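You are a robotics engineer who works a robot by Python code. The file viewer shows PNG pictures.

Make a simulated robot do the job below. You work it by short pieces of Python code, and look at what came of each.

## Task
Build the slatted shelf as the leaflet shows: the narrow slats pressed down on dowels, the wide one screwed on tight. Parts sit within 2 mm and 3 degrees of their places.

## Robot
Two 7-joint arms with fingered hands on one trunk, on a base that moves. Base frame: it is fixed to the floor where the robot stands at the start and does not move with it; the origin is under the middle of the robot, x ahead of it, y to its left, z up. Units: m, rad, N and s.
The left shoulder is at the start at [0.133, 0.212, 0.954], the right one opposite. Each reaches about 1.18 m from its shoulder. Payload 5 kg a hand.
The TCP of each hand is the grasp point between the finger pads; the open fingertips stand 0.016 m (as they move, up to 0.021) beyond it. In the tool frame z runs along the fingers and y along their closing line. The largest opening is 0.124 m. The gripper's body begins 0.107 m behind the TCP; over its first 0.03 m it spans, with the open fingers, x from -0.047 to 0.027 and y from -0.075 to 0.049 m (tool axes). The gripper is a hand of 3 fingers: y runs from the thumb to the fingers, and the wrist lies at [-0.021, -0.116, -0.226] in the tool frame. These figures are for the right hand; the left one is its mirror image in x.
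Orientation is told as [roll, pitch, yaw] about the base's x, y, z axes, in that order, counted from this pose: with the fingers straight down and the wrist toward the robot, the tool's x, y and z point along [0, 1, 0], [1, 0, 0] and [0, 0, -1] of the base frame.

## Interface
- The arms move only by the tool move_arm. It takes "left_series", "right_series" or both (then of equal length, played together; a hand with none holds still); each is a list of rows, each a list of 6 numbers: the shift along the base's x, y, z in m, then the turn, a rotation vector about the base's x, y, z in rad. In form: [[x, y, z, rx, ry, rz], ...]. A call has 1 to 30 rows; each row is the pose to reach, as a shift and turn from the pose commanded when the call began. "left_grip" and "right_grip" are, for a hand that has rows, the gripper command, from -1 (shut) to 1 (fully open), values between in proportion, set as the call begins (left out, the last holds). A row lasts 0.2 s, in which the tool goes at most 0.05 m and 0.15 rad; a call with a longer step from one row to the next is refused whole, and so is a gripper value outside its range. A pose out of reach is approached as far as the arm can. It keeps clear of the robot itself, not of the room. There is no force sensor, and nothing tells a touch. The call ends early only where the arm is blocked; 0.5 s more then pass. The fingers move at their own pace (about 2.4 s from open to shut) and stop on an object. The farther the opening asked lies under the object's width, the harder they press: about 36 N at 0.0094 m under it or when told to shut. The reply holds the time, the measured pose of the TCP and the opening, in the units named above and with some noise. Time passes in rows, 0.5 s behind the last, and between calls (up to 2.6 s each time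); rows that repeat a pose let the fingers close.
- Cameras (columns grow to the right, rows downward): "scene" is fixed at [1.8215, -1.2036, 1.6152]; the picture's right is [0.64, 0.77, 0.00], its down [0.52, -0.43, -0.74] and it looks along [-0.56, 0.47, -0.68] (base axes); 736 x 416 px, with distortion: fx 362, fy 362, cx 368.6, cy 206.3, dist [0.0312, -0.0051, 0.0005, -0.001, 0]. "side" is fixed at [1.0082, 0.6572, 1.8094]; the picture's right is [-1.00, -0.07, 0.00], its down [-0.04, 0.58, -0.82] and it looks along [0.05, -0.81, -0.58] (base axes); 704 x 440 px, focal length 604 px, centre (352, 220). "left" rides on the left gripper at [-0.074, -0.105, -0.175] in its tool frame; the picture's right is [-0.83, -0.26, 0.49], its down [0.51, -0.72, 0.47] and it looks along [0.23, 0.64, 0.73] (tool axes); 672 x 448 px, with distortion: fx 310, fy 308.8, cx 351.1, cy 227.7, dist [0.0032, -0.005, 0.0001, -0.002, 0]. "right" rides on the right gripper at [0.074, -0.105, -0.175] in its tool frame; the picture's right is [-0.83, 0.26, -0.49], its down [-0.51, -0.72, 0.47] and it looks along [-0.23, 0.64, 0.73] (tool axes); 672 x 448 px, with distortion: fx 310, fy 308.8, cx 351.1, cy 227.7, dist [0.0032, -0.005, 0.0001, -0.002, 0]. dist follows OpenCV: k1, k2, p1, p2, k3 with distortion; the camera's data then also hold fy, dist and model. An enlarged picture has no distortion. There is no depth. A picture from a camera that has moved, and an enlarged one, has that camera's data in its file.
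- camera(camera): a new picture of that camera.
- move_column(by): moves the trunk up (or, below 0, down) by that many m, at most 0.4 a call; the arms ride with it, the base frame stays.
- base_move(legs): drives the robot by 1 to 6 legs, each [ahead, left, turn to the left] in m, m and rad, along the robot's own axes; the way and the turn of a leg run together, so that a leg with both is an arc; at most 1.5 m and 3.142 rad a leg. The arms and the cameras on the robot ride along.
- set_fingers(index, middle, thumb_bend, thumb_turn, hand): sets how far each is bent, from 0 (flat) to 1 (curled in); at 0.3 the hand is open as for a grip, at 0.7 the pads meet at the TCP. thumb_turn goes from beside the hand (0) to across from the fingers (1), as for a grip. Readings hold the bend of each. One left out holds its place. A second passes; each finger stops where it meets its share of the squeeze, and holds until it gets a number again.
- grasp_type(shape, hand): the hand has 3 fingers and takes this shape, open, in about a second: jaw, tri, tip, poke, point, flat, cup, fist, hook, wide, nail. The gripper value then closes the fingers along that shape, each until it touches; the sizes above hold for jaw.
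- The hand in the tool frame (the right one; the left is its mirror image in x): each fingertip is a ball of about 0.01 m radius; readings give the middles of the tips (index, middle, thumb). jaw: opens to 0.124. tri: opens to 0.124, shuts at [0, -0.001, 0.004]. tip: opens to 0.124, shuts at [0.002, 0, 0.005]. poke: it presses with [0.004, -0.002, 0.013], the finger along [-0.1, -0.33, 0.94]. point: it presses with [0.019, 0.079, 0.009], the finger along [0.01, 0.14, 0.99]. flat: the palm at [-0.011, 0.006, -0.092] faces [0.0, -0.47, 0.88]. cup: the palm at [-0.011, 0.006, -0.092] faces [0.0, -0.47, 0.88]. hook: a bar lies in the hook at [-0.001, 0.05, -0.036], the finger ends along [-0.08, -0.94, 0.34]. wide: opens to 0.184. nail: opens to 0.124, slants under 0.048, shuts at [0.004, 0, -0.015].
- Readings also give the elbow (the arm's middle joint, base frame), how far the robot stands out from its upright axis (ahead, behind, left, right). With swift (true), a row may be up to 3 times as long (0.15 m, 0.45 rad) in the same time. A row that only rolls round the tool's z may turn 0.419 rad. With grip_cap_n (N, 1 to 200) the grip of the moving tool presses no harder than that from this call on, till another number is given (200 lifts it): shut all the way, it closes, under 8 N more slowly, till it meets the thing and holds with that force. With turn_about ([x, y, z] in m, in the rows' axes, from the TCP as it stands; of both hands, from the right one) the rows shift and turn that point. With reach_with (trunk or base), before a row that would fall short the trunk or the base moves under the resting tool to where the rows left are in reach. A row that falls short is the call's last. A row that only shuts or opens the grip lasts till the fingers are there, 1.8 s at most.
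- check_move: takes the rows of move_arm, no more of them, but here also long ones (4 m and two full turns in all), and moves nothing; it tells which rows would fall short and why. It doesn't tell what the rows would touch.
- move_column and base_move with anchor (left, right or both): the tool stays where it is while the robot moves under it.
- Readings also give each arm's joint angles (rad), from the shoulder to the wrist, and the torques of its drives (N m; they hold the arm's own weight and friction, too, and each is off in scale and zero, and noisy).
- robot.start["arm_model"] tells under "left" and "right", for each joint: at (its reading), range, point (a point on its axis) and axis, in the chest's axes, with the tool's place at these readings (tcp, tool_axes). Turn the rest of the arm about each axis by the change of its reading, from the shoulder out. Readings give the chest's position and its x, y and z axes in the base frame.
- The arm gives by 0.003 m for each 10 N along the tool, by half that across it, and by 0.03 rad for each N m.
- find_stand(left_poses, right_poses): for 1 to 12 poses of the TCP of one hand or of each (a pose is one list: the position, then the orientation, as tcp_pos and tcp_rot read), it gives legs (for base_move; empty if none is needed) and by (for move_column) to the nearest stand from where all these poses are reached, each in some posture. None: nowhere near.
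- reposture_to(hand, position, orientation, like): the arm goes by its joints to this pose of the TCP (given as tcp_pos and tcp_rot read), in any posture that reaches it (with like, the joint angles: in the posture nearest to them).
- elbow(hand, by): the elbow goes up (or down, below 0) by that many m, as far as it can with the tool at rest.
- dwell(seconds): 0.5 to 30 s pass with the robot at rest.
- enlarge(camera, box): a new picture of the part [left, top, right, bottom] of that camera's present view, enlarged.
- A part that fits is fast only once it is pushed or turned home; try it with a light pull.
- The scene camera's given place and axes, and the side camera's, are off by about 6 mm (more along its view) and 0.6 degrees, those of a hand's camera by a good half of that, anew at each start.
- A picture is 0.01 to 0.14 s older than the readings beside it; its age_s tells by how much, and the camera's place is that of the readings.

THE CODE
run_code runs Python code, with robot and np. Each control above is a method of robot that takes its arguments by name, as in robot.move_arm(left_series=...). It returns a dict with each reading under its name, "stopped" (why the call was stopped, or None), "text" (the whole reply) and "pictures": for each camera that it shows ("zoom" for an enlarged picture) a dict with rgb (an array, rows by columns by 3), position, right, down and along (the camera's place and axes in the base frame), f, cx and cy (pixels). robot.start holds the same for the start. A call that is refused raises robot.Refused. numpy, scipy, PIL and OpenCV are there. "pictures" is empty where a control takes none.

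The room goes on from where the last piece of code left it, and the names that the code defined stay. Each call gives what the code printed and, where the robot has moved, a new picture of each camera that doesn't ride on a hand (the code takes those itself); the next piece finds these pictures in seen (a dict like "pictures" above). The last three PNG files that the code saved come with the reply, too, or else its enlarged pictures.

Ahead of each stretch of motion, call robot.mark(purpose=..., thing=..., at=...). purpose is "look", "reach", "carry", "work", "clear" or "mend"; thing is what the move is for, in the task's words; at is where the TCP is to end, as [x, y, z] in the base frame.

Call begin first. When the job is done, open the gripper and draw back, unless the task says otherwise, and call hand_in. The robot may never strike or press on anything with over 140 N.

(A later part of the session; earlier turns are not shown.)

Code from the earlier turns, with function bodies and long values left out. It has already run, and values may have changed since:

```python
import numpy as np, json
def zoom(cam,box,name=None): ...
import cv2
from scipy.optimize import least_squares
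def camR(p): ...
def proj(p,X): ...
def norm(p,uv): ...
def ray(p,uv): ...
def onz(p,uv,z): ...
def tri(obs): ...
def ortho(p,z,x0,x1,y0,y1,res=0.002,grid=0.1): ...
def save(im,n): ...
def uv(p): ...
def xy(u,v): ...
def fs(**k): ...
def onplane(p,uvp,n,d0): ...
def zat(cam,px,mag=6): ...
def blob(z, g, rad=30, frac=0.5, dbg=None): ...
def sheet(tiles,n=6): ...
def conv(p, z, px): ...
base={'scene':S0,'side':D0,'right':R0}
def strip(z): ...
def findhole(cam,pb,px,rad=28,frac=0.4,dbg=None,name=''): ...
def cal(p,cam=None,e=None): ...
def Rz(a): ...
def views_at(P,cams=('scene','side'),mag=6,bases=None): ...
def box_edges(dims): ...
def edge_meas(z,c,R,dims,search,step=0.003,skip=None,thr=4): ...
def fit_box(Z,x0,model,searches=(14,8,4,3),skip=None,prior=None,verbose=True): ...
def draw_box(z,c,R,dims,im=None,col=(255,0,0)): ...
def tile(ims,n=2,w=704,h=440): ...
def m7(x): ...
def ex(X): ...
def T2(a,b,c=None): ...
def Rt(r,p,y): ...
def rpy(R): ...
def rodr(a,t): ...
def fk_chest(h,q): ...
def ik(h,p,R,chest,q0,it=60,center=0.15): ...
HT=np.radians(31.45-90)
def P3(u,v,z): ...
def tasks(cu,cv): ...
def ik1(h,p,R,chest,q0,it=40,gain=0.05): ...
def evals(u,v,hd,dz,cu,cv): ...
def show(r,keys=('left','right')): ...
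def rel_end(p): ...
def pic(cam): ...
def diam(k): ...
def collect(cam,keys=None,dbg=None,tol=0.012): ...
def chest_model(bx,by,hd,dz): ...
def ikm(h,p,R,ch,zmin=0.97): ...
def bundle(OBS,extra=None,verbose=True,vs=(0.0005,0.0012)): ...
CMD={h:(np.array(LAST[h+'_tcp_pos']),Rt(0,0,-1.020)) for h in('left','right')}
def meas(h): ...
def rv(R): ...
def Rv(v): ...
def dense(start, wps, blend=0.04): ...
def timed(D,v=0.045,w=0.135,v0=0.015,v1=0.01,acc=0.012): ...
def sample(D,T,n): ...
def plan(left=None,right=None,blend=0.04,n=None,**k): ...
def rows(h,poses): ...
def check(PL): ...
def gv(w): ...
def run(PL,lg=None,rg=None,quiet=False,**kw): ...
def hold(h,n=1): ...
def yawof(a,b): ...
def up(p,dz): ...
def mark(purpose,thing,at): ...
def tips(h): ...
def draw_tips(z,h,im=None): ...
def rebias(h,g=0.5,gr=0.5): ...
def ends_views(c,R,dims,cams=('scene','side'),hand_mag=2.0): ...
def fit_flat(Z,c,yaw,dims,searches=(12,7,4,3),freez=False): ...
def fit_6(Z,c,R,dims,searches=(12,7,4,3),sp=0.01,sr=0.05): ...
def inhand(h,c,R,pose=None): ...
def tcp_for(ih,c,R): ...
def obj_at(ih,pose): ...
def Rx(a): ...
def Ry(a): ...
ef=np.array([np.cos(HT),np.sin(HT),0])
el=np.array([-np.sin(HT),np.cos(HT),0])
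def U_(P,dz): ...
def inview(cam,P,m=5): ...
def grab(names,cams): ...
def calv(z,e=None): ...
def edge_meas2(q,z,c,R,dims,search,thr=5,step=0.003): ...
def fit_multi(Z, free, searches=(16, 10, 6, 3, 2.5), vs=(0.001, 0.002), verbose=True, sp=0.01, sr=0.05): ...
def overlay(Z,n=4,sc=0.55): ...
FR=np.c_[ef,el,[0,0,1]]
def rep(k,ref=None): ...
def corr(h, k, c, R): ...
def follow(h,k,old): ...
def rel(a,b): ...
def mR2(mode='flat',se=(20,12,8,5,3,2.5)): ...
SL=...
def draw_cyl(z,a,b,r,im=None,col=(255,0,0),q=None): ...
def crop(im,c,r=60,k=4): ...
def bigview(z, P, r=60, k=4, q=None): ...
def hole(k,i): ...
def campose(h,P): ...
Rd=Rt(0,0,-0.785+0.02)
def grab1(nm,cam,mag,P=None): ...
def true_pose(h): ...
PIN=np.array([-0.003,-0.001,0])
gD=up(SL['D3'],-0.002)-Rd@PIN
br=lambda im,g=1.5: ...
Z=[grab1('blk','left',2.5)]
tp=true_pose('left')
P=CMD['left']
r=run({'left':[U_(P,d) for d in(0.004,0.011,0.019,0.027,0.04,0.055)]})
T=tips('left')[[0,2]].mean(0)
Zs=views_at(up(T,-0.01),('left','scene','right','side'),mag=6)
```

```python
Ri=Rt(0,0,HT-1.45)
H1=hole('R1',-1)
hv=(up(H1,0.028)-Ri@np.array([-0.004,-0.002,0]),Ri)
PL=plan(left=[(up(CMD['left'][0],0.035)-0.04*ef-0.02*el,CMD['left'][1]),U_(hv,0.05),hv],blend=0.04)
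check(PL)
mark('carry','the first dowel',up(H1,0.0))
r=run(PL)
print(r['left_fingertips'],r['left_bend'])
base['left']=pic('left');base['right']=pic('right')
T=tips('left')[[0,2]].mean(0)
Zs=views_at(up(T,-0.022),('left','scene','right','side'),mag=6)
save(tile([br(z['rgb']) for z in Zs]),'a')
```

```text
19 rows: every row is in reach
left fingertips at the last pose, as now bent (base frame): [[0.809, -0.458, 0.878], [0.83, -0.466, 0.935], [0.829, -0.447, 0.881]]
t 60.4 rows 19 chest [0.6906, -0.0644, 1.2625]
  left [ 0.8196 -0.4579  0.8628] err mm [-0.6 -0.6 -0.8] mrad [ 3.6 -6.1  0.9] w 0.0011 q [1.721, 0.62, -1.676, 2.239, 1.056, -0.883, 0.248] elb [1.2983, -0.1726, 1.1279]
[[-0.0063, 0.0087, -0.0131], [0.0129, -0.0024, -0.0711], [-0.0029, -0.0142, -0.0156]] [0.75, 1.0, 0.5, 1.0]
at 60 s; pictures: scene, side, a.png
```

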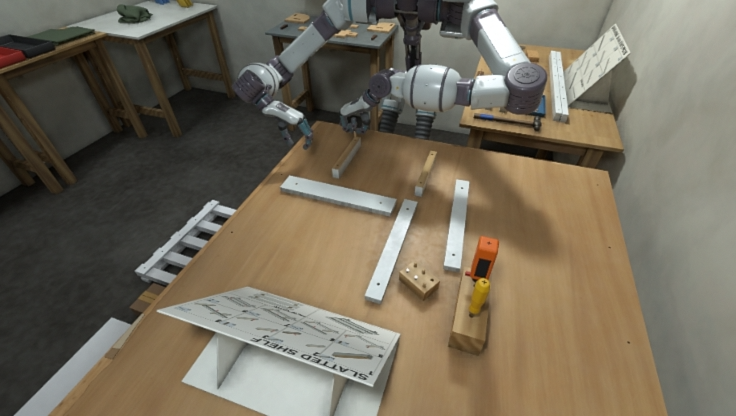

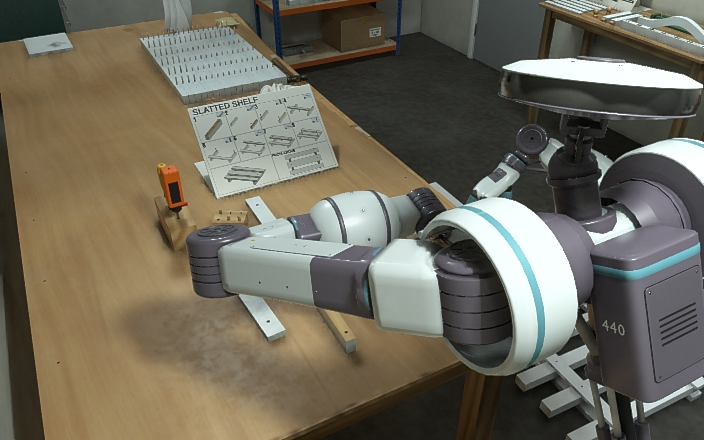

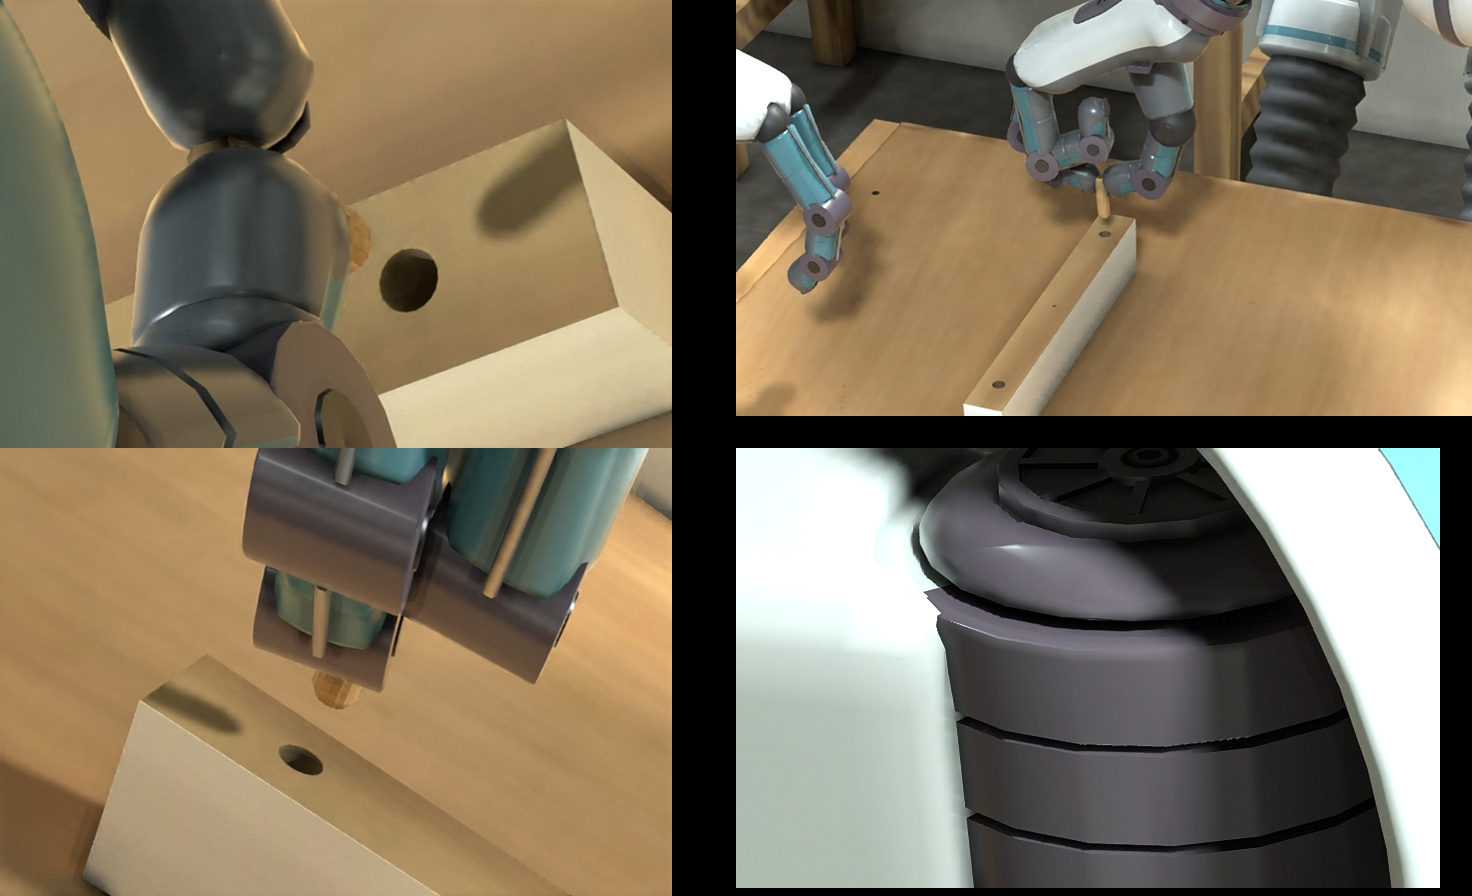

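```python
def register(names=('R1',),cams=('scene','left','right'),free=None,verbose=True,se=(12,8,4,3,2.5)):
    Z=grab(list(names),list(cams));fit_multi(Z,free or {},searches=se,verbose=verbose);return Z
Z=register(('R1','R2'),free={'R1':'flat','R2':'flat'});rel('R1','R2')
H1=hole('R1',-1)
def closeups(P,cams=('scene','left','right'),half=0.028,px=600):
    V=[]
    for c in cams:
        if not inview(c,P): continue
        z=zat(c,proj(calv(base[c]),P)[0],6);q=calv(z);dep=(P-q['position'])@q['along'];rr=half*q['f']/dep
        v=bigview(z,P,rr,px/2/rr,q);v['src']=c;v['k']=px/2/rr;V.append(v)
    return V
def gridded(im,g=1.5):
    im=br(im,g).copy()
    for t in range(0,im.shape[1],50):
        cv2.line(im,(t,0),(t,8),(255,255,0),1);cv2.line(im,(0,t),(8,t),(255,255,0),1)
        if t%100==0: cv2.putText(im,str(t),(t+2,20),0,0.4,(255,255,0),1);cv2.putText(im,str(t),(10,t+4),0,0.4,(255,255,0),1)
    return im
V=closeups(up(H1,0.02))
save(np.hstack([gridded(v['rgb']) for v in V]),'a')
```

```text
R1 moved [-0.2  0.2  0.  -0.   0.   0.1] sd [ 0.07  0.09 10.   50.   50.    0.39]
R2 moved [ 0.1 -0.1 -0.  -0.  -0.  -0.3] sd [ 0.09  0.14 10.   50.   50.    0.39]
 view left [-0.  -0.4 -0.2 -0.6 -0.8  1.8]
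 view right [ 0.1  1.3 -1.4  0.2 -1.4  1.1]
  [('sc', 'R1', 286, 288), ('sc', 'R1', 286, 288), ('sc', 'R2', 257, 263), ('sc', 'R2', 258, 271), ('le', 'R1', 99, 105), ('le', 'R1', 64, 71), ('ri', 'R1', 136, 139), ('ri', 'R1', 73, 82), ('ri', 'R2', 128, 131), ('ri', 'R2', 123, 147)]
R2 in R1 [  0.33 309.4    0.  ] [ 0.   0.  -8.7]
Traceback (most recent call last):
  File "code55", line 19, in <module>
    V=closeups(up(H1,0.02))
  File "code55", line 10, in closeups
    z=zat(c,proj(calv(base[c]),P)[0],6);q=calv(z);dep=(P-q['position'])@q['along'];rr=half*q['f']/dep
                 ~~~~^^^^^^^^^
  File "code36", line 26, in calv
    e=VE.get(z['cam'],np.zeros(6)) if e is None else e
             ~^^^^^^^
KeyError: 'cam'
at 60 s; pictures: 487_zoom.png, 488_zoom.png, 489_zoom.png
```

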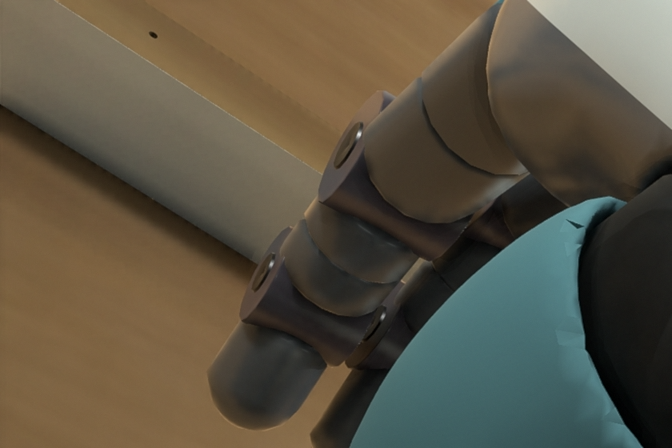

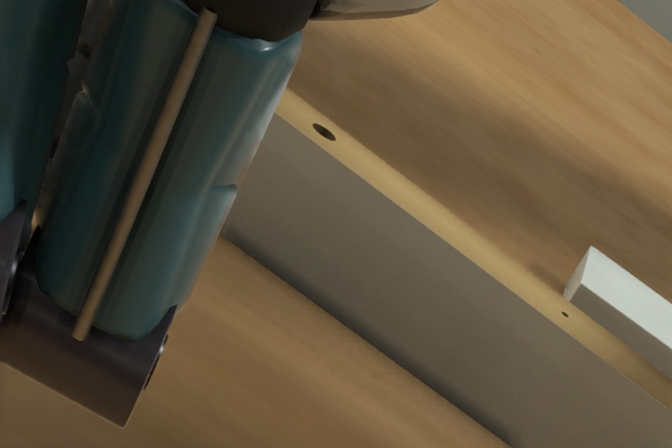

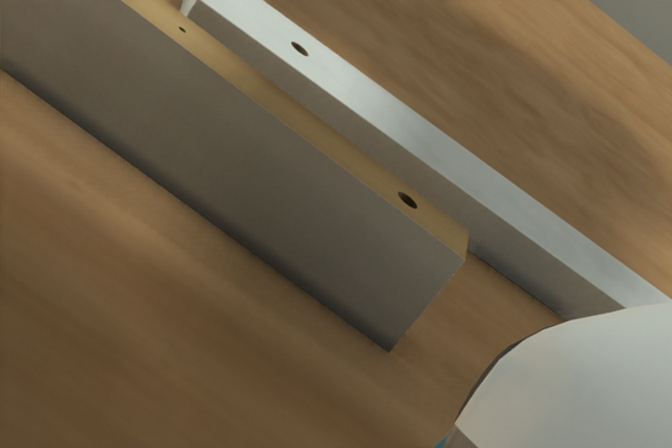

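```python
base['scene']['cam']='scene';base['side']['cam']='side'
V=closeups(up(H1,0.02))
from scipy.spatial import ConvexHull
DL=0.030
def dowel_pts(b,d,L=None):
    L=L or DL;e1=np.cross(d,[1,0,0]);e1/=np.linalg.norm(e1);e2=np.cross(d,e1);th=np.linspace(0,2*np.pi,48,endpoint=False)
    ring=np.outer(np.cos(th),e1)+np.outer(np.sin(th),e2)
    return np.vstack([b+s*d+r*ring for s,r in((0,.0027),(.0014,.004),(L-.0014,.004),(L,.0027))])
def sil(v,P):
    U=proj(v,P);return U[ConvexHull(U).vertices]
def draw_sil(v,P,im,col=(255,0,0)):
    cv2.polylines(im,[np.round(sil(v,P)*16).astype(np.int32)],True,col,1,cv2.LINE_AA,4);return im
def draw_ring(v,c,r,im,col=(0,255,255)):
    th=np.linspace(0,2*np.pi,48);cv2.polylines(im,[np.round(proj(v,c+r*np.c_[np.cos(th),np.sin(th),0*th])*16).astype(np.int32)],True,col,1,cv2.LINE_AA,4);return im
save(np.hstack([draw_ring(v,H1,0.004,gridded(v['rgb'])) for v in V]),'a')
```

```text
at 60 s; pictures: a.png
```

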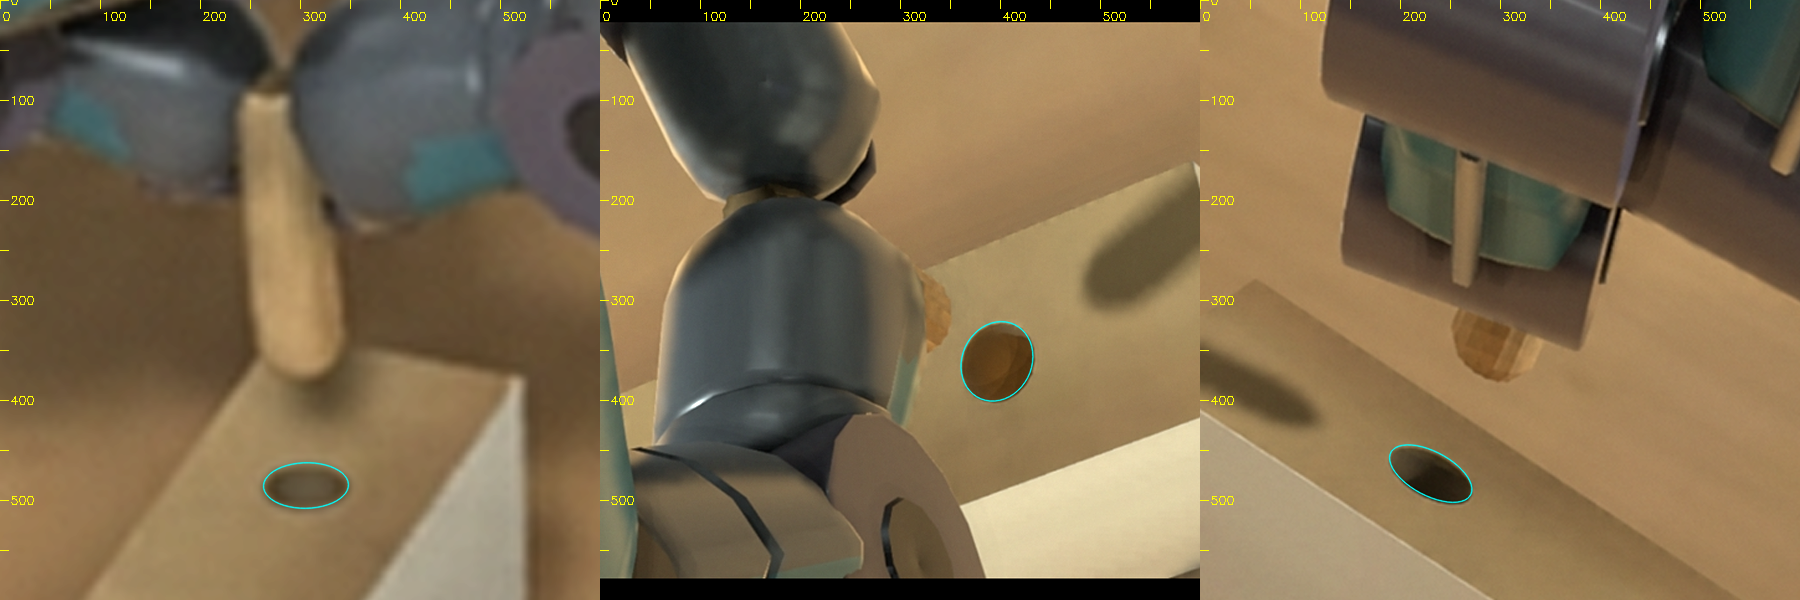

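```python
def sdist(v,P,pts):
    U=proj(v,P);eq=ConvexHull(U).equations;return (np.array(pts,float)@eq[:,:2].T+eq[:,2]).max(1)
def fit_pts(V,pts,b0,d0=np.array([0,0,1.]),fn=None,freeL=False,sd=0.3):
    fn=fn or dowel_pts
    def un(x):
        d=d0+np.array([x[3],x[4],0]);d=d/np.linalg.norm(d);return b0+x[:3],d
    def f(x):
        b,d=un(x);P=fn(b,d,x[5]) if freeL else fn(b,d)
        return np.concatenate([sdist(v,P,pts[v['src']]) for v in V if len(pts.get(v['src'],[]))]+[x[3:5]/sd,x[:3]/0.02])
    s=least_squares(f,np.r_[np.zeros(5),[0.03] if freeL else []],x_scale=[.001]*3+[.03]*2+([.001] if freeL else []),loss='soft_l1',f_scale=1.5,diff_step=None)
    b,d=un(s.x);sg=np.sqrt(np.diag(np.linalg.inv(s.jac.T@s.jac)))*1.5
    print('rms px',np.sqrt(np.mean(s.fun**2)).round(2),'sd',(sg*1000).round(2),s.x[5:]);return b,d
pts={'scene':[(240,130),(245,220),(253,320),(332,230),(340,290),(344,335),(300,381),(270,370),(332,368)],
'left':[(325,268),(340,284),(350,310),(345,337),(328,351),(122,208),(140,192),(175,183)],
'right':[(253,320),(255,350),(272,373),(300,381),(322,374),(340,350)]}
b,d=fit_pts(V,pts,up(H1,0.015),freeL=True)
print('tip-hole',FR.T@(b-H1)*1000,'dir',FR.T@d)
tp=true_pose('left');print('in tool',tp[1].T@(b-tp[0]),tp[1].T@d)
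save(np.hstack([draw_sil(v,dowel_pts(b,d),draw_ring(v,H1,0.004,gridded(v['rgb']))) for v in V]),'a')
```

```text
rms px 2.19 sd [0.11 0.11 0.11 6.5  8.86 0.34] [0.0302]
tip-hole [ 0.7589  0.0114 13.6874] dir [ 0.0461 -0.0182  0.9988]
in tool [-0.003  -0.0029  0.0138] [ 0.0427  0.0172 -0.9989]
at 60 s; pictures: a.png
```

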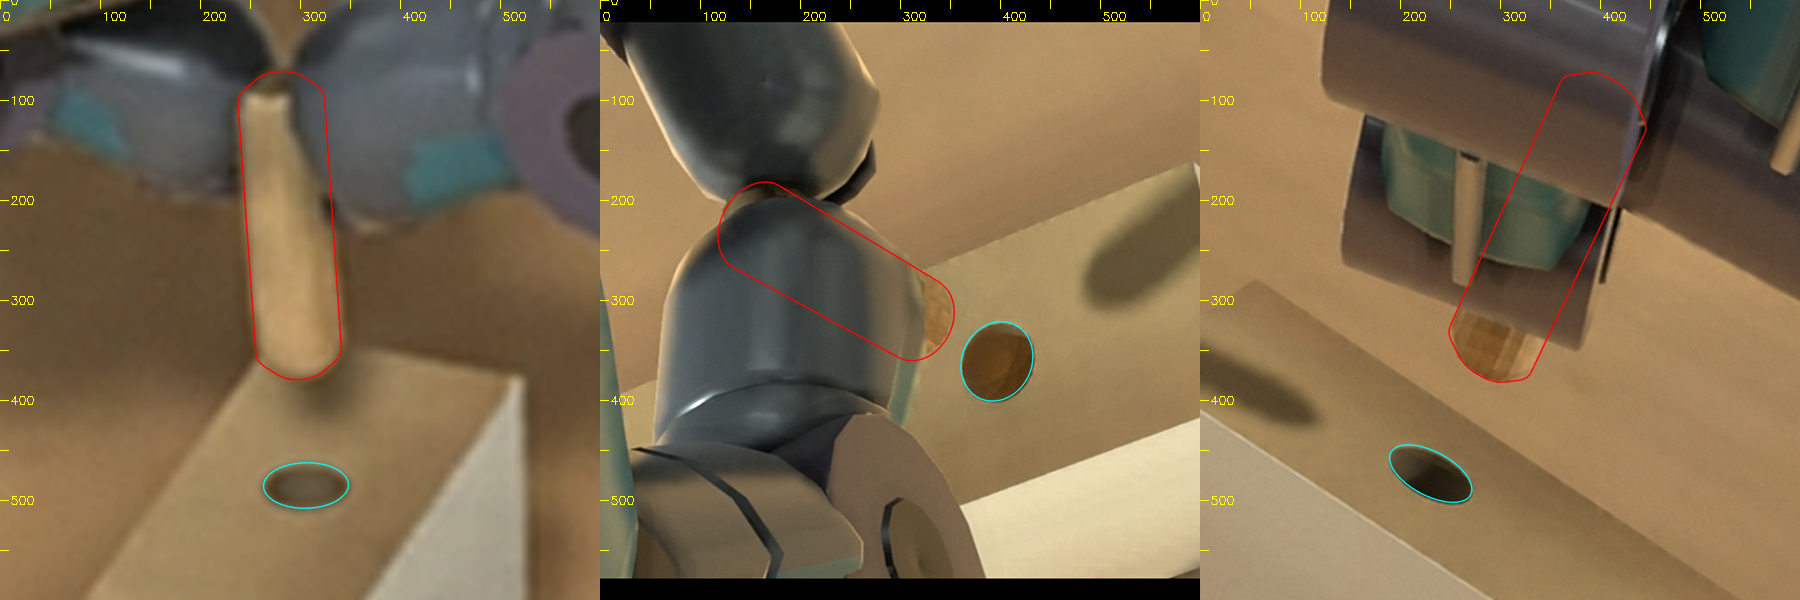

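```python
def align_pose(h,b,d,target):
    ax=np.cross(d,[0,0,1.]);D=Rv(ax/max(np.linalg.norm(ax),1e-9)*np.arcsin(np.linalg.norm(ax)))
    return target+D@(CMD[h][0]-b),D@CMD[h][1]
P=align_pose('left',b,d,H1)
mark('work','the first dowel',up(P[0],-0.011))
PL=plan(left=[U_(P,0.004)],v0=0.006,v1=0.003,acc=0.004);PL['left']+=[U_(P,s) for s in(0.0015,-0.0005,-0.003,-0.007,-0.011)]
r=run(PL);print(r['left_fingertips'],r['left_joint torques'])
Z=register(('R1','R2'),free={'R1':'flat','R2':'flat'});rel('R1','R2');H1=hole('R1',-1)
tp=true_pose('left');print('tcp vs cmd',(tp[0]-CMD['left'][0])*1000)
V=closeups(up(H1,0.012))
save(np.hstack([draw_sil(v,dowel_pts(up(H1,-0.011),np.array([0,0,1.])),draw_ring(v,H1,0.004,gridded(v['rgb']))) for v in V]),'a')
```

```text
t 62.4 rows 8 chest [0.6908, -0.0633, 1.2623]
  left [ 0.8191 -0.4551  0.8419] err mm [-0.6  0.9  2.8] mrad [1.8 1.9 0.3] w 0.002 q [1.679, 0.634, -1.695, 2.246, 0.946, -0.848, 0.264] elb [1.2969, -0.159, 1.1101]
[[-0.006, 0.0088, -0.0149], [0.0129, -0.0024, -0.0711], [-0.0031, -0.0144, -0.0165]] [33.88, 2.34, 10.95, 5.83, 0.1, 0.63, 0.29]
R1 moved [-0.2  0.8 -0.  -0.   0.  -2.1] sd [ 0.07  0.09 10.   50.   50.    0.39]
R2 moved [-0. -0. -0.  0. -0.  0.] sd [ 0.1   0.15 10.   50.   50.    0.39]
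 view left [-0.3 -0.7  0.4 -1.5  0.1  0.4]
 view right [ 0.4  1.6 -1.6  0.  -0.9  1.4]
  [('sc', 'R1', 275, 279), ('sc', 'R1', 275, 279), ('sc', 'R2', 257, 262), ('sc', 'R2', 248, 272), ('le', 'R1', 100, 105), ('le', 'R1', 75, 78), ('ri', 'R1', 135, 138), ('ri', 'R1', 74, 78), ('ri', 'R2', 129, 135), ('ri', 'R2', 112, 136)]
R2 in R1 [  0.48 309.14   0.  ] [ 0.   0.  -6.7]
tcp vs cmd [-1.5809  0.3494  3.13  ]
at 62 s; pictures: scene, side, a.png
```

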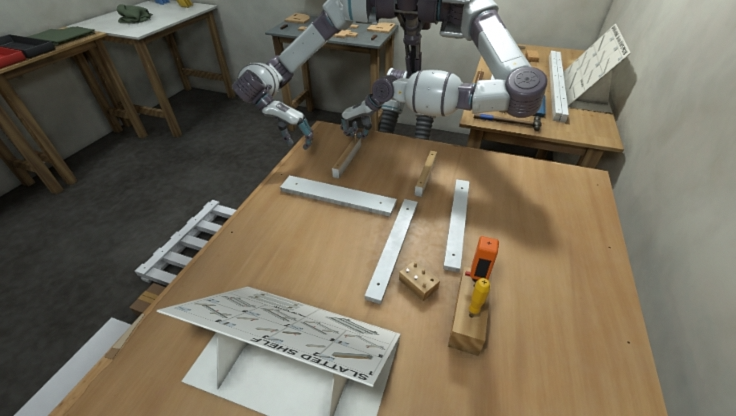

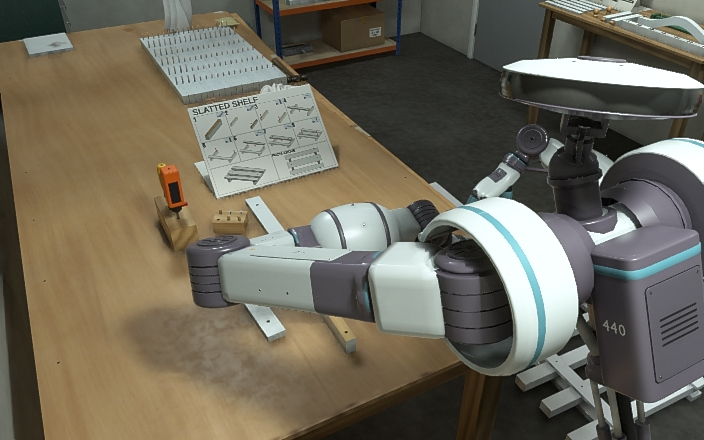

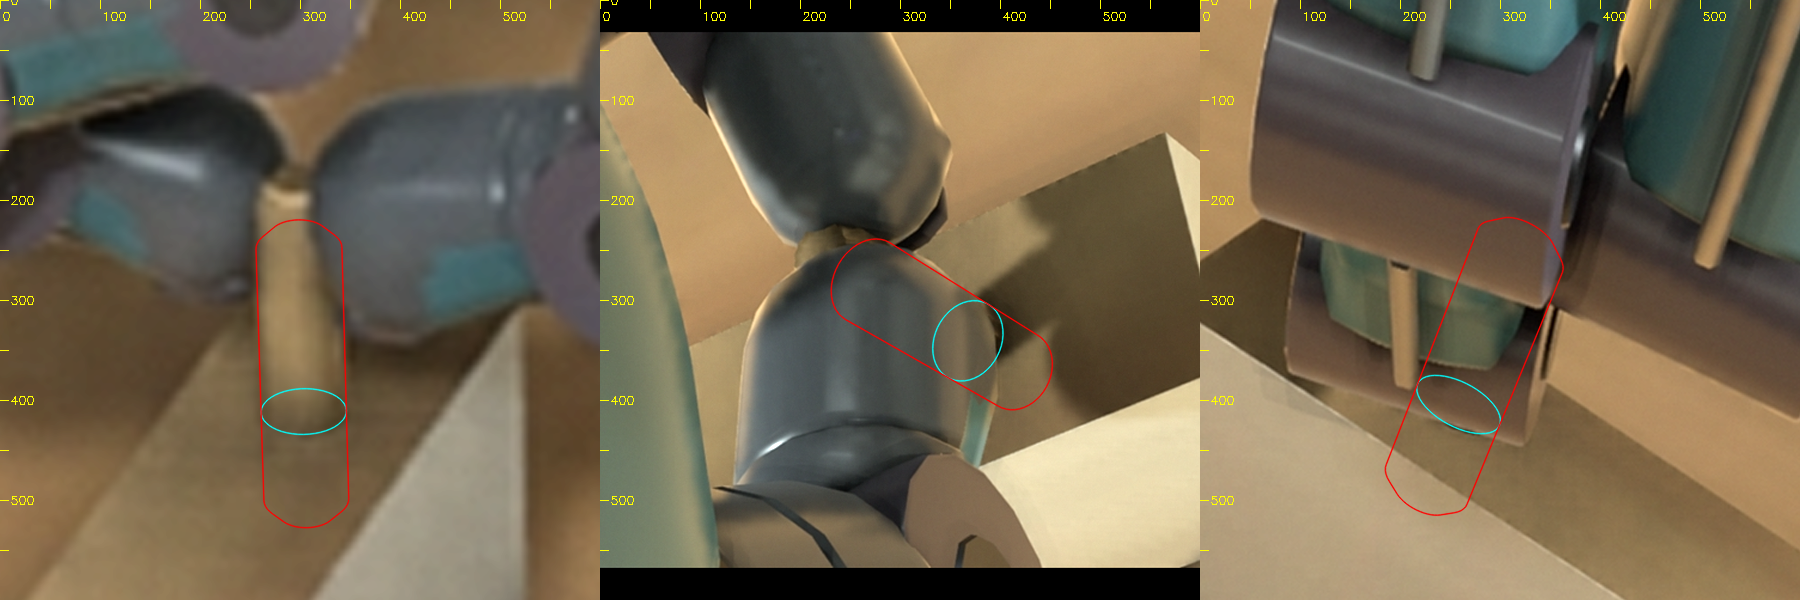

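```python
P=CMD['left']
mark('work','the first dowel',up(P[0],-0.014))
r=run({'left':[U_(P,-s) for s in(0.0005,0.002,0.005,0.008,0.011,0.014)]},lg=-1,grip_cap_n=25);print(r['left_fingertips'],r['left_joint torques'])
def look_dowel(k,i,outs=(0.012,),cams=('scene','left','right'),names=None):
    Z=register(names or ('R1','R2'),free={'R1':'flat','R2':'flat'},verbose=False);rel('R1','R2');H=hole(k,i)
    tp=true_pose('left');print('tcp vs cmd',((tp[0]-CMD['left'][0])*1000).round(1),'tcp over hole',(FR.T@(tp[0]-H)*1000).round(1))
    V=closeups(up(H,0.01),cams);ims=[]
    for v in V:
        im=draw_ring(v,H,0.004,gridded(v['rgb']))
        for o in outs: im=draw_sil(v,dowel_pts(up(H,o-0.03),np.array([0,0,1.])),im)
        ims.append(im)
    save(np.hstack(ims),'a');return V
V=look_dowel('R1',-1,(0.014,))
```

```text
t 64.1 rows 6 chest [0.6907, -0.0615, 1.2627]
  left [ 0.8191 -0.4554  0.8355] err mm [-0.6  0.6 10.4] mrad [-1.5  4.5 -1.6] w 0.0032 q [1.665, 0.632, -1.698, 2.236, 0.934, -0.84, 0.255] elb [1.2976, -0.1575, 1.1089]
[[-0.0066, 0.0087, -0.0145], [0.0129, -0.0024, -0.0711], [-0.0031, -0.0144, -0.0165]] [28.51, 2.76, 6.31, 1.81, -0.28, -0.42, 0.15]
R2 in R1 [  0.75 309.46   0.  ] [ 0.   0.  -6.2]
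tcp vs cmd [-0.9  0.6 10.5] tcp over hole [ 3.2 -1.8  0. ]
at 64 s; pictures: scene, side, a.png
```

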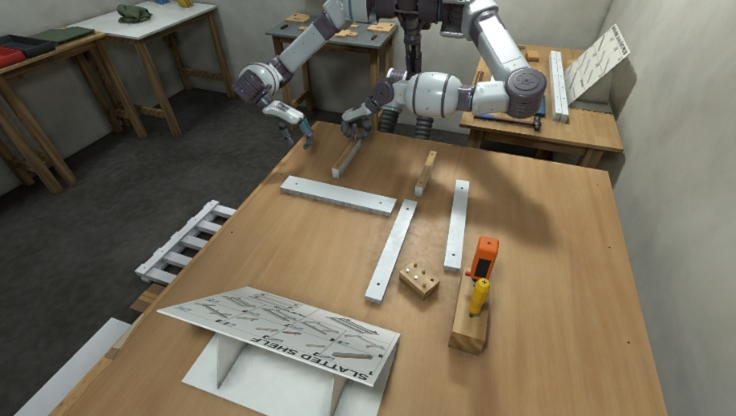

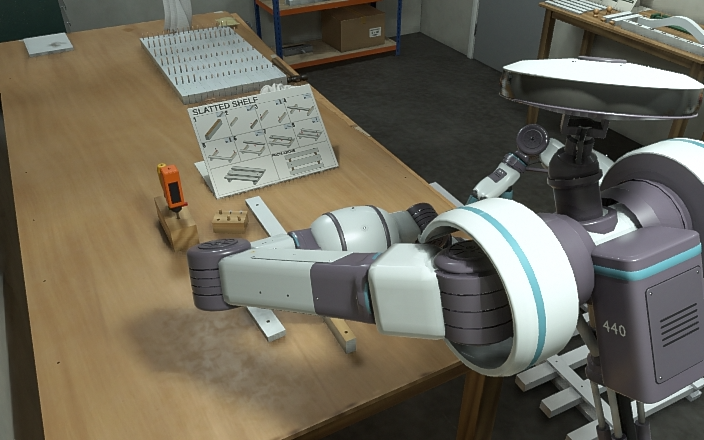

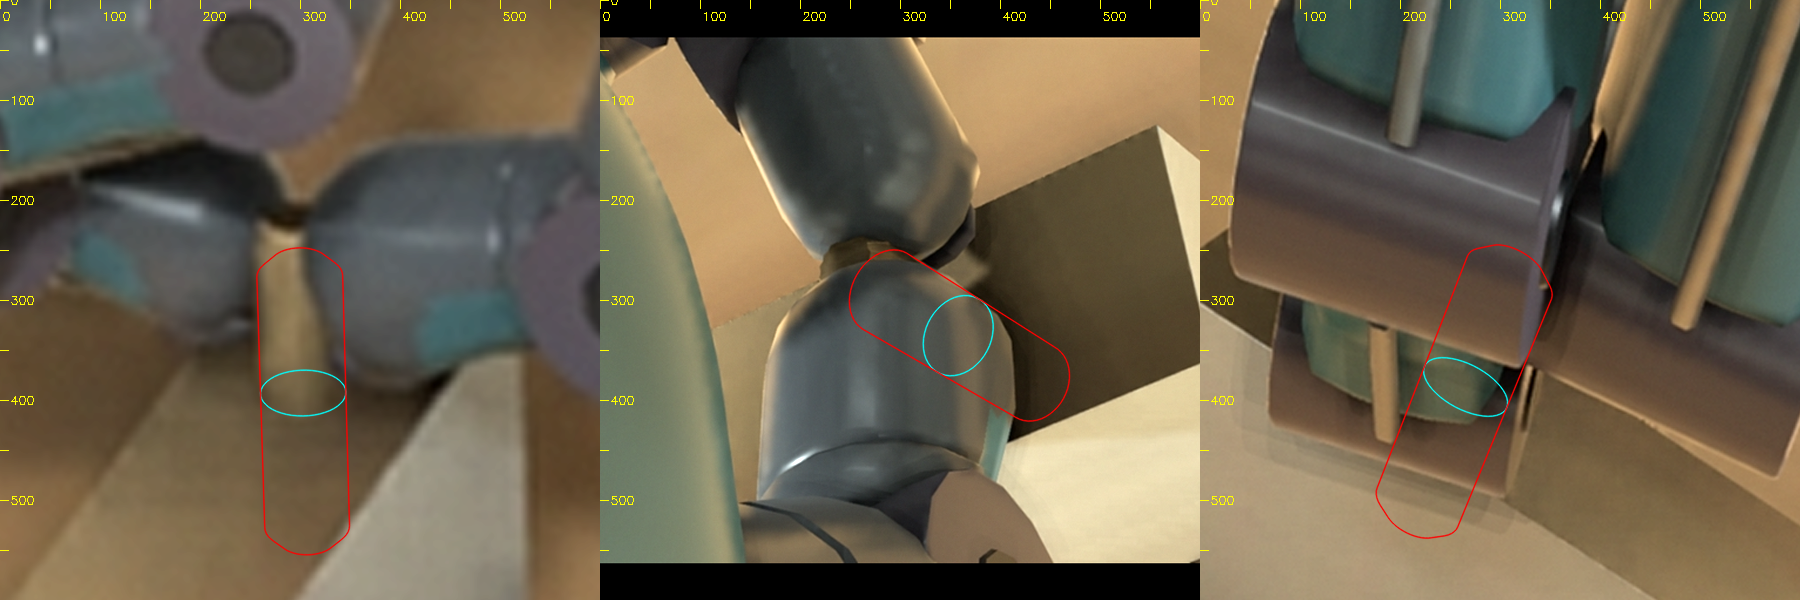

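```python
P=CMD['left']
mark('work','the first dowel',up(P[0],-0.0))
r=run({'left':[U_(P,-s) for s in(0.001,0.004,0.007,0.0095,0.011)]},lg=-1,grip_cap_n=36);print(r['left_fingertips'],r['left_joint torques'])
V=look_dowel('R1',-1,(0.014,))
```

```text
t 65.4 rows 5 chest [0.689, -0.0612, 1.2636]
  left [ 0.8192 -0.456   0.8284] err mm [-0.5 -0.  14.3] mrad [-5.5  6.4 -0.6] w 0.0046 q [1.655, 0.634, -1.7, 2.229, 0.927, -0.833, 0.25] elb [1.2951, -0.1564, 1.1045]
[[-0.0059, 0.008, -0.0161], [0.0129, -0.0024, -0.0711], [-0.003, -0.0141, -0.0181]] [22.91, 2.65, 0.46, -0.2, 0.12, -1.44, 0.07]
R2 in R1 [  0.71 309.43   0.  ] [ 0.   0.  -7.4]
tcp vs cmd [-1.   0.  14.1] tcp over hole [ 3.3 -2.1 -7.4]
at 65 s; pictures: scene, side, a.png
```

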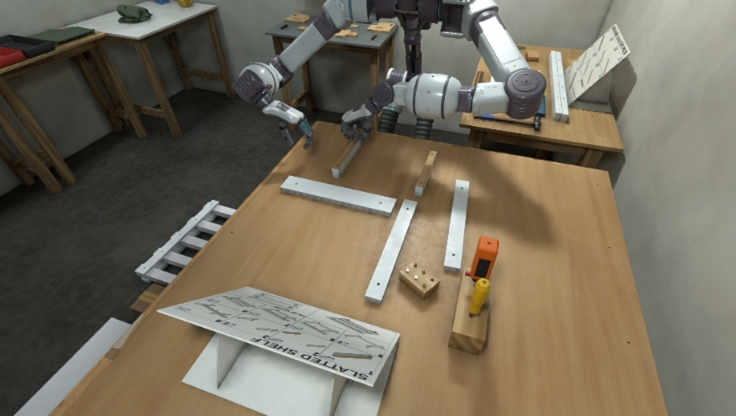

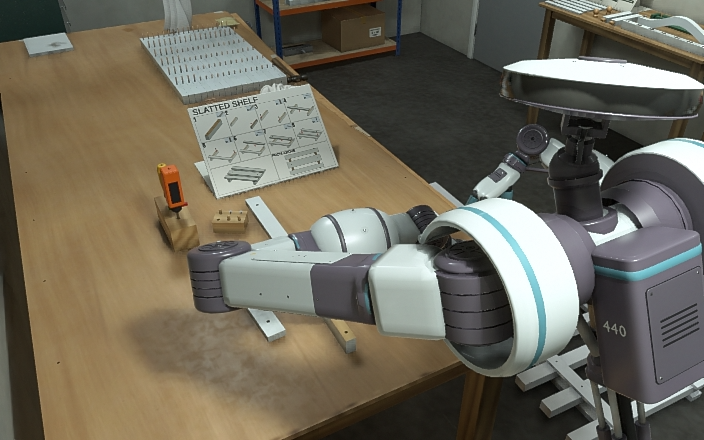

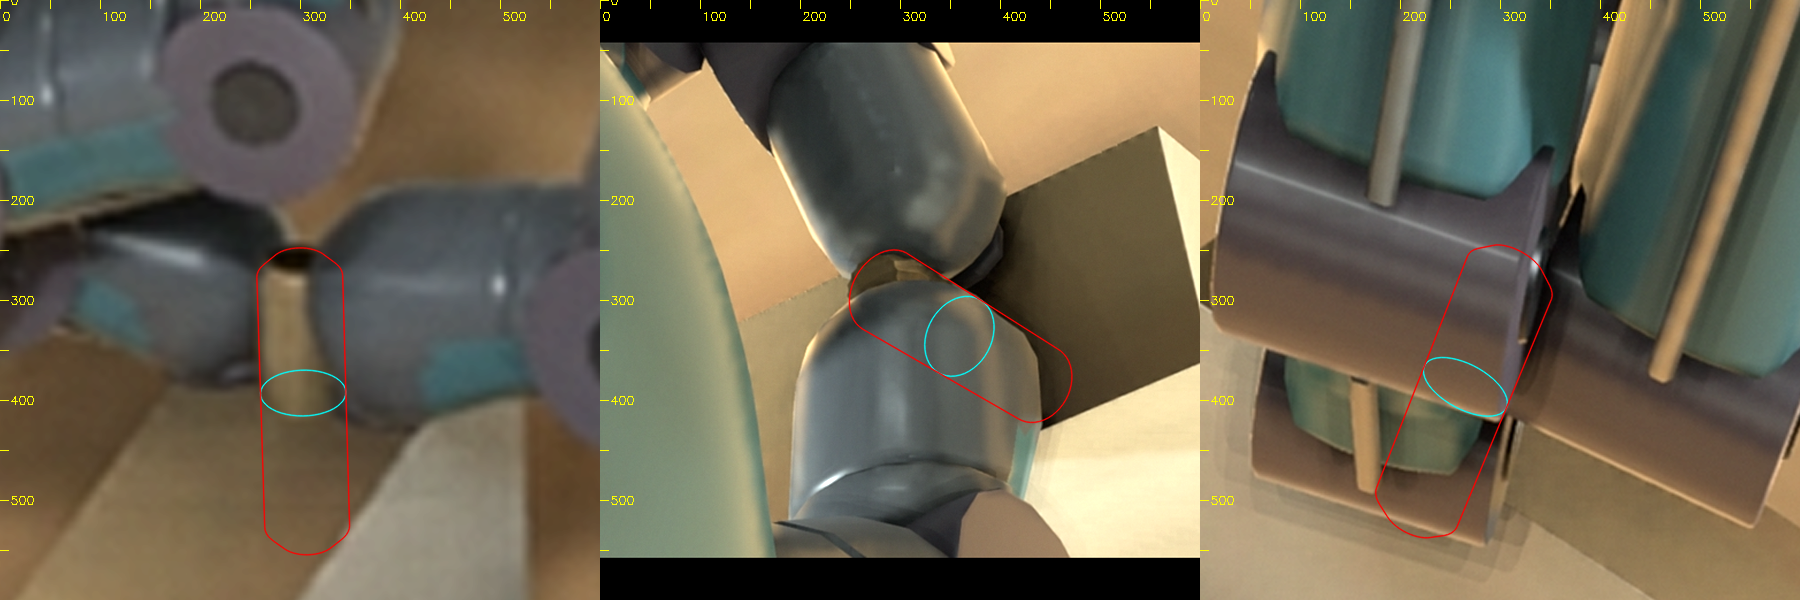

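```python
P=CMD['left'];H1=hole('R1',-1)
mark('work','the first dowel',up(H1,0.008))
top=0.0142+0.0074+0.013   # unload, then tips 4 mm over the dowel's top
r=run({'left':[U_(P,s) for s in(0.008,0.012,0.014,0.022,0.030,top)]},lg=gv(0.016));print(r['left_fingertips'],r['left_joint torques'])
V=look_dowel('R1',-1,(0.012,))
```

```text
t 67.1 rows 6 chest [0.6899, -0.063, 1.2636]
  left [ 0.8198 -0.4554  0.8493] err mm [0.1 0.6 0.6] mrad [3.8 1.  0.3] w 0.0161 q [1.691, 0.635, -1.691, 2.253, 0.96, -0.857, 0.265] elb [1.2993, -0.1594, 1.1205]
[[-0.0048, 0.0181, -0.0136], [0.0129, -0.0052, -0.0579], [-0.0017, -0.0185, -0.017]] [34.74, 0.51, 13.21, 6.3, 0.21, 1.37, 0.45]
R2 in R1 [ -0.75 309.09   0.  ] [ 0.   0.  -5.5]
tcp vs cmd [-0.9  0.1  1.9] tcp over hole [ 2.3 -2.5 15. ]
at 67 s; pictures: scene, side, a.png
```

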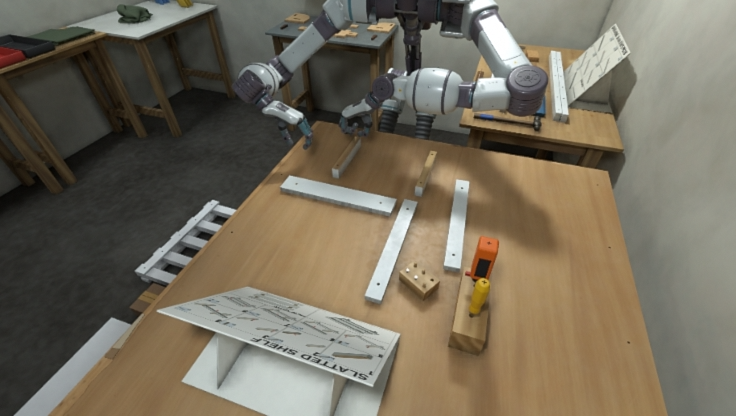

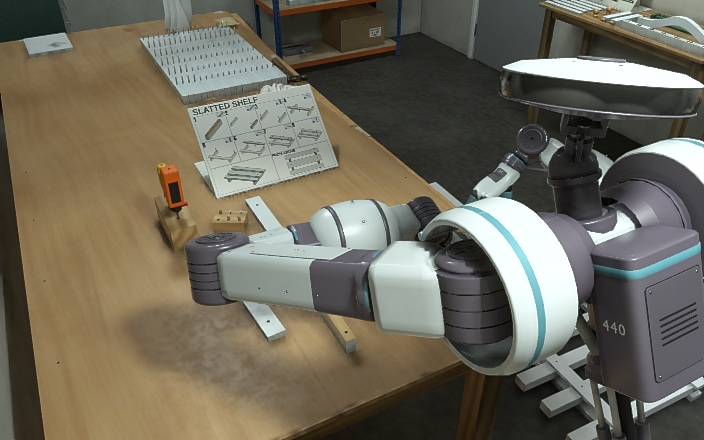

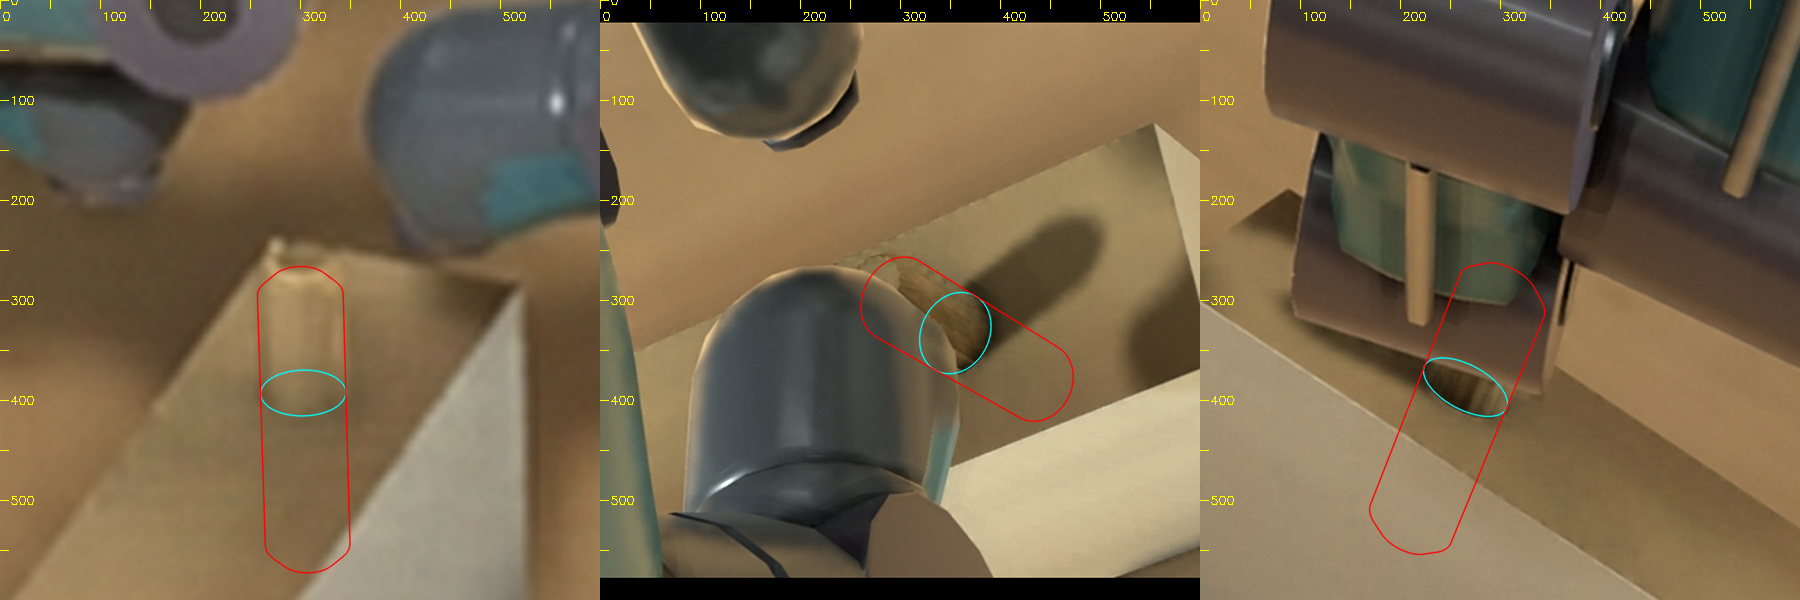

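```python
H1=hole('R1',-1);tp=true_pose('left');P=CMD['left']
dxy=H1-(tp[0]+tp[1]@np.array([-0.0035,-0.002,0]));dxy[2]=0
P=(P[0]+dxy,P[1]);z0=tp[0][2]-H1[2]
mark('work','the first dowel',up(H1,0.005))
r=run({'left':[U_(P,s) for s in(0,0,-0.002,-0.006,-0.011,-0.016,-0.021,-0.025,-0.028)]},lg=-1);print(r['left_fingertips'],r['left_joint torques'])
V=look_dowel('R1',-1,(0.012,))
```

```text
t 69.4 rows 9 chest [0.689, -0.0625, 1.2641]
  left [ 0.8186 -0.4566  0.8375] err mm [-2.6  0.1 16.8] mrad [-2.2  3.8 -1.6] w 0.0009 q [1.669, 0.634, -1.695, 2.234, 0.944, -0.84, 0.25] elb [1.2915, -0.1594, 1.1096]
[[-0.0074, 0.0047, -0.0166], [0.0128, -0.0039, -0.0696], [-0.0023, -0.008, -0.0188]] [19.18, 3.04, -2.87, -0.77, 0.54, -2.19, 0.02]
R2 in R1 [ -0.82 309.13   0.  ] [ 0.   0.  -5.9]
tcp vs cmd [-1.1  1.4 17.3] tcp over hole [ 2.5 -1.   2.4]
at 69 s; pictures: scene, side, a.png
```

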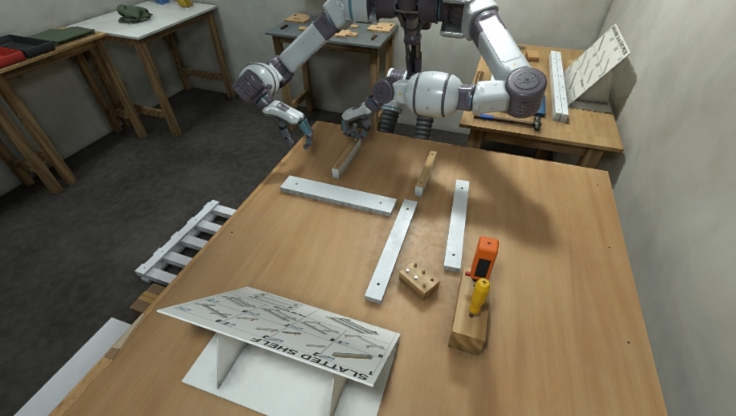

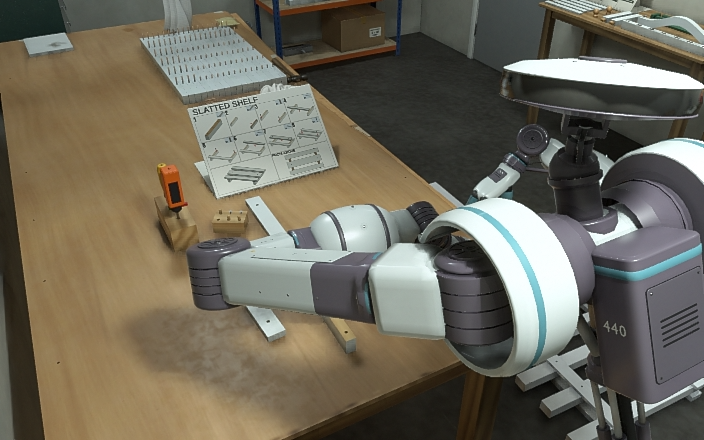

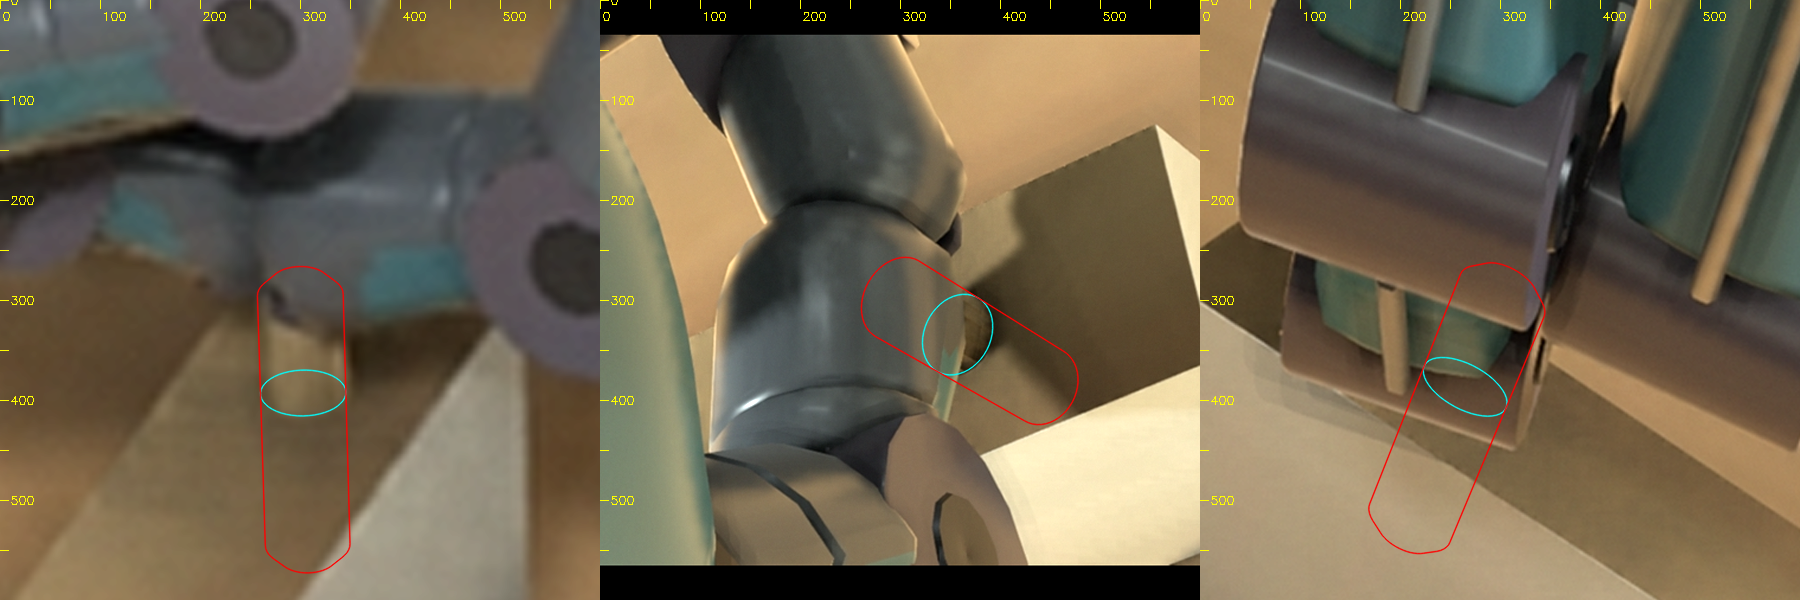

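```python
P=CMD['left']
r=run({'left':[U_(P,s) for s in(-0.0025,-0.005)]});print(r['left_fingertips'],r['left_joint torques'])
V=look_dowel('R1',-1,(0.012,))
```

```text
t 70.1 rows 2 chest [0.6888, -0.0621, 1.2641]
  left [ 0.8189 -0.4568  0.8361] err mm [-2.3 -0.1 20.4] mrad [-3.5  5.4 -3.6] w 0.0013 q [1.665, 0.634, -1.696, 2.231, 0.942, -0.836, 0.246] elb [1.2976, -0.1576, 1.1106]
[[-0.0074, 0.0047, -0.0166], [0.0135, -0.0031, -0.0719], [-0.0023, -0.008, -0.0188]] [17.48, 3.33, -5.05, -3.71, 0.15, -2.68, -0.19]
R2 in R1 [ -0.81 309.12   0.  ] [ 0.   0.  -5.6]
tcp vs cmd [-3.2  1.5 21.1] tcp over hole [ 1.5 -2.8  1.1]
at 70 s; pictures: scene, side, a.png
```

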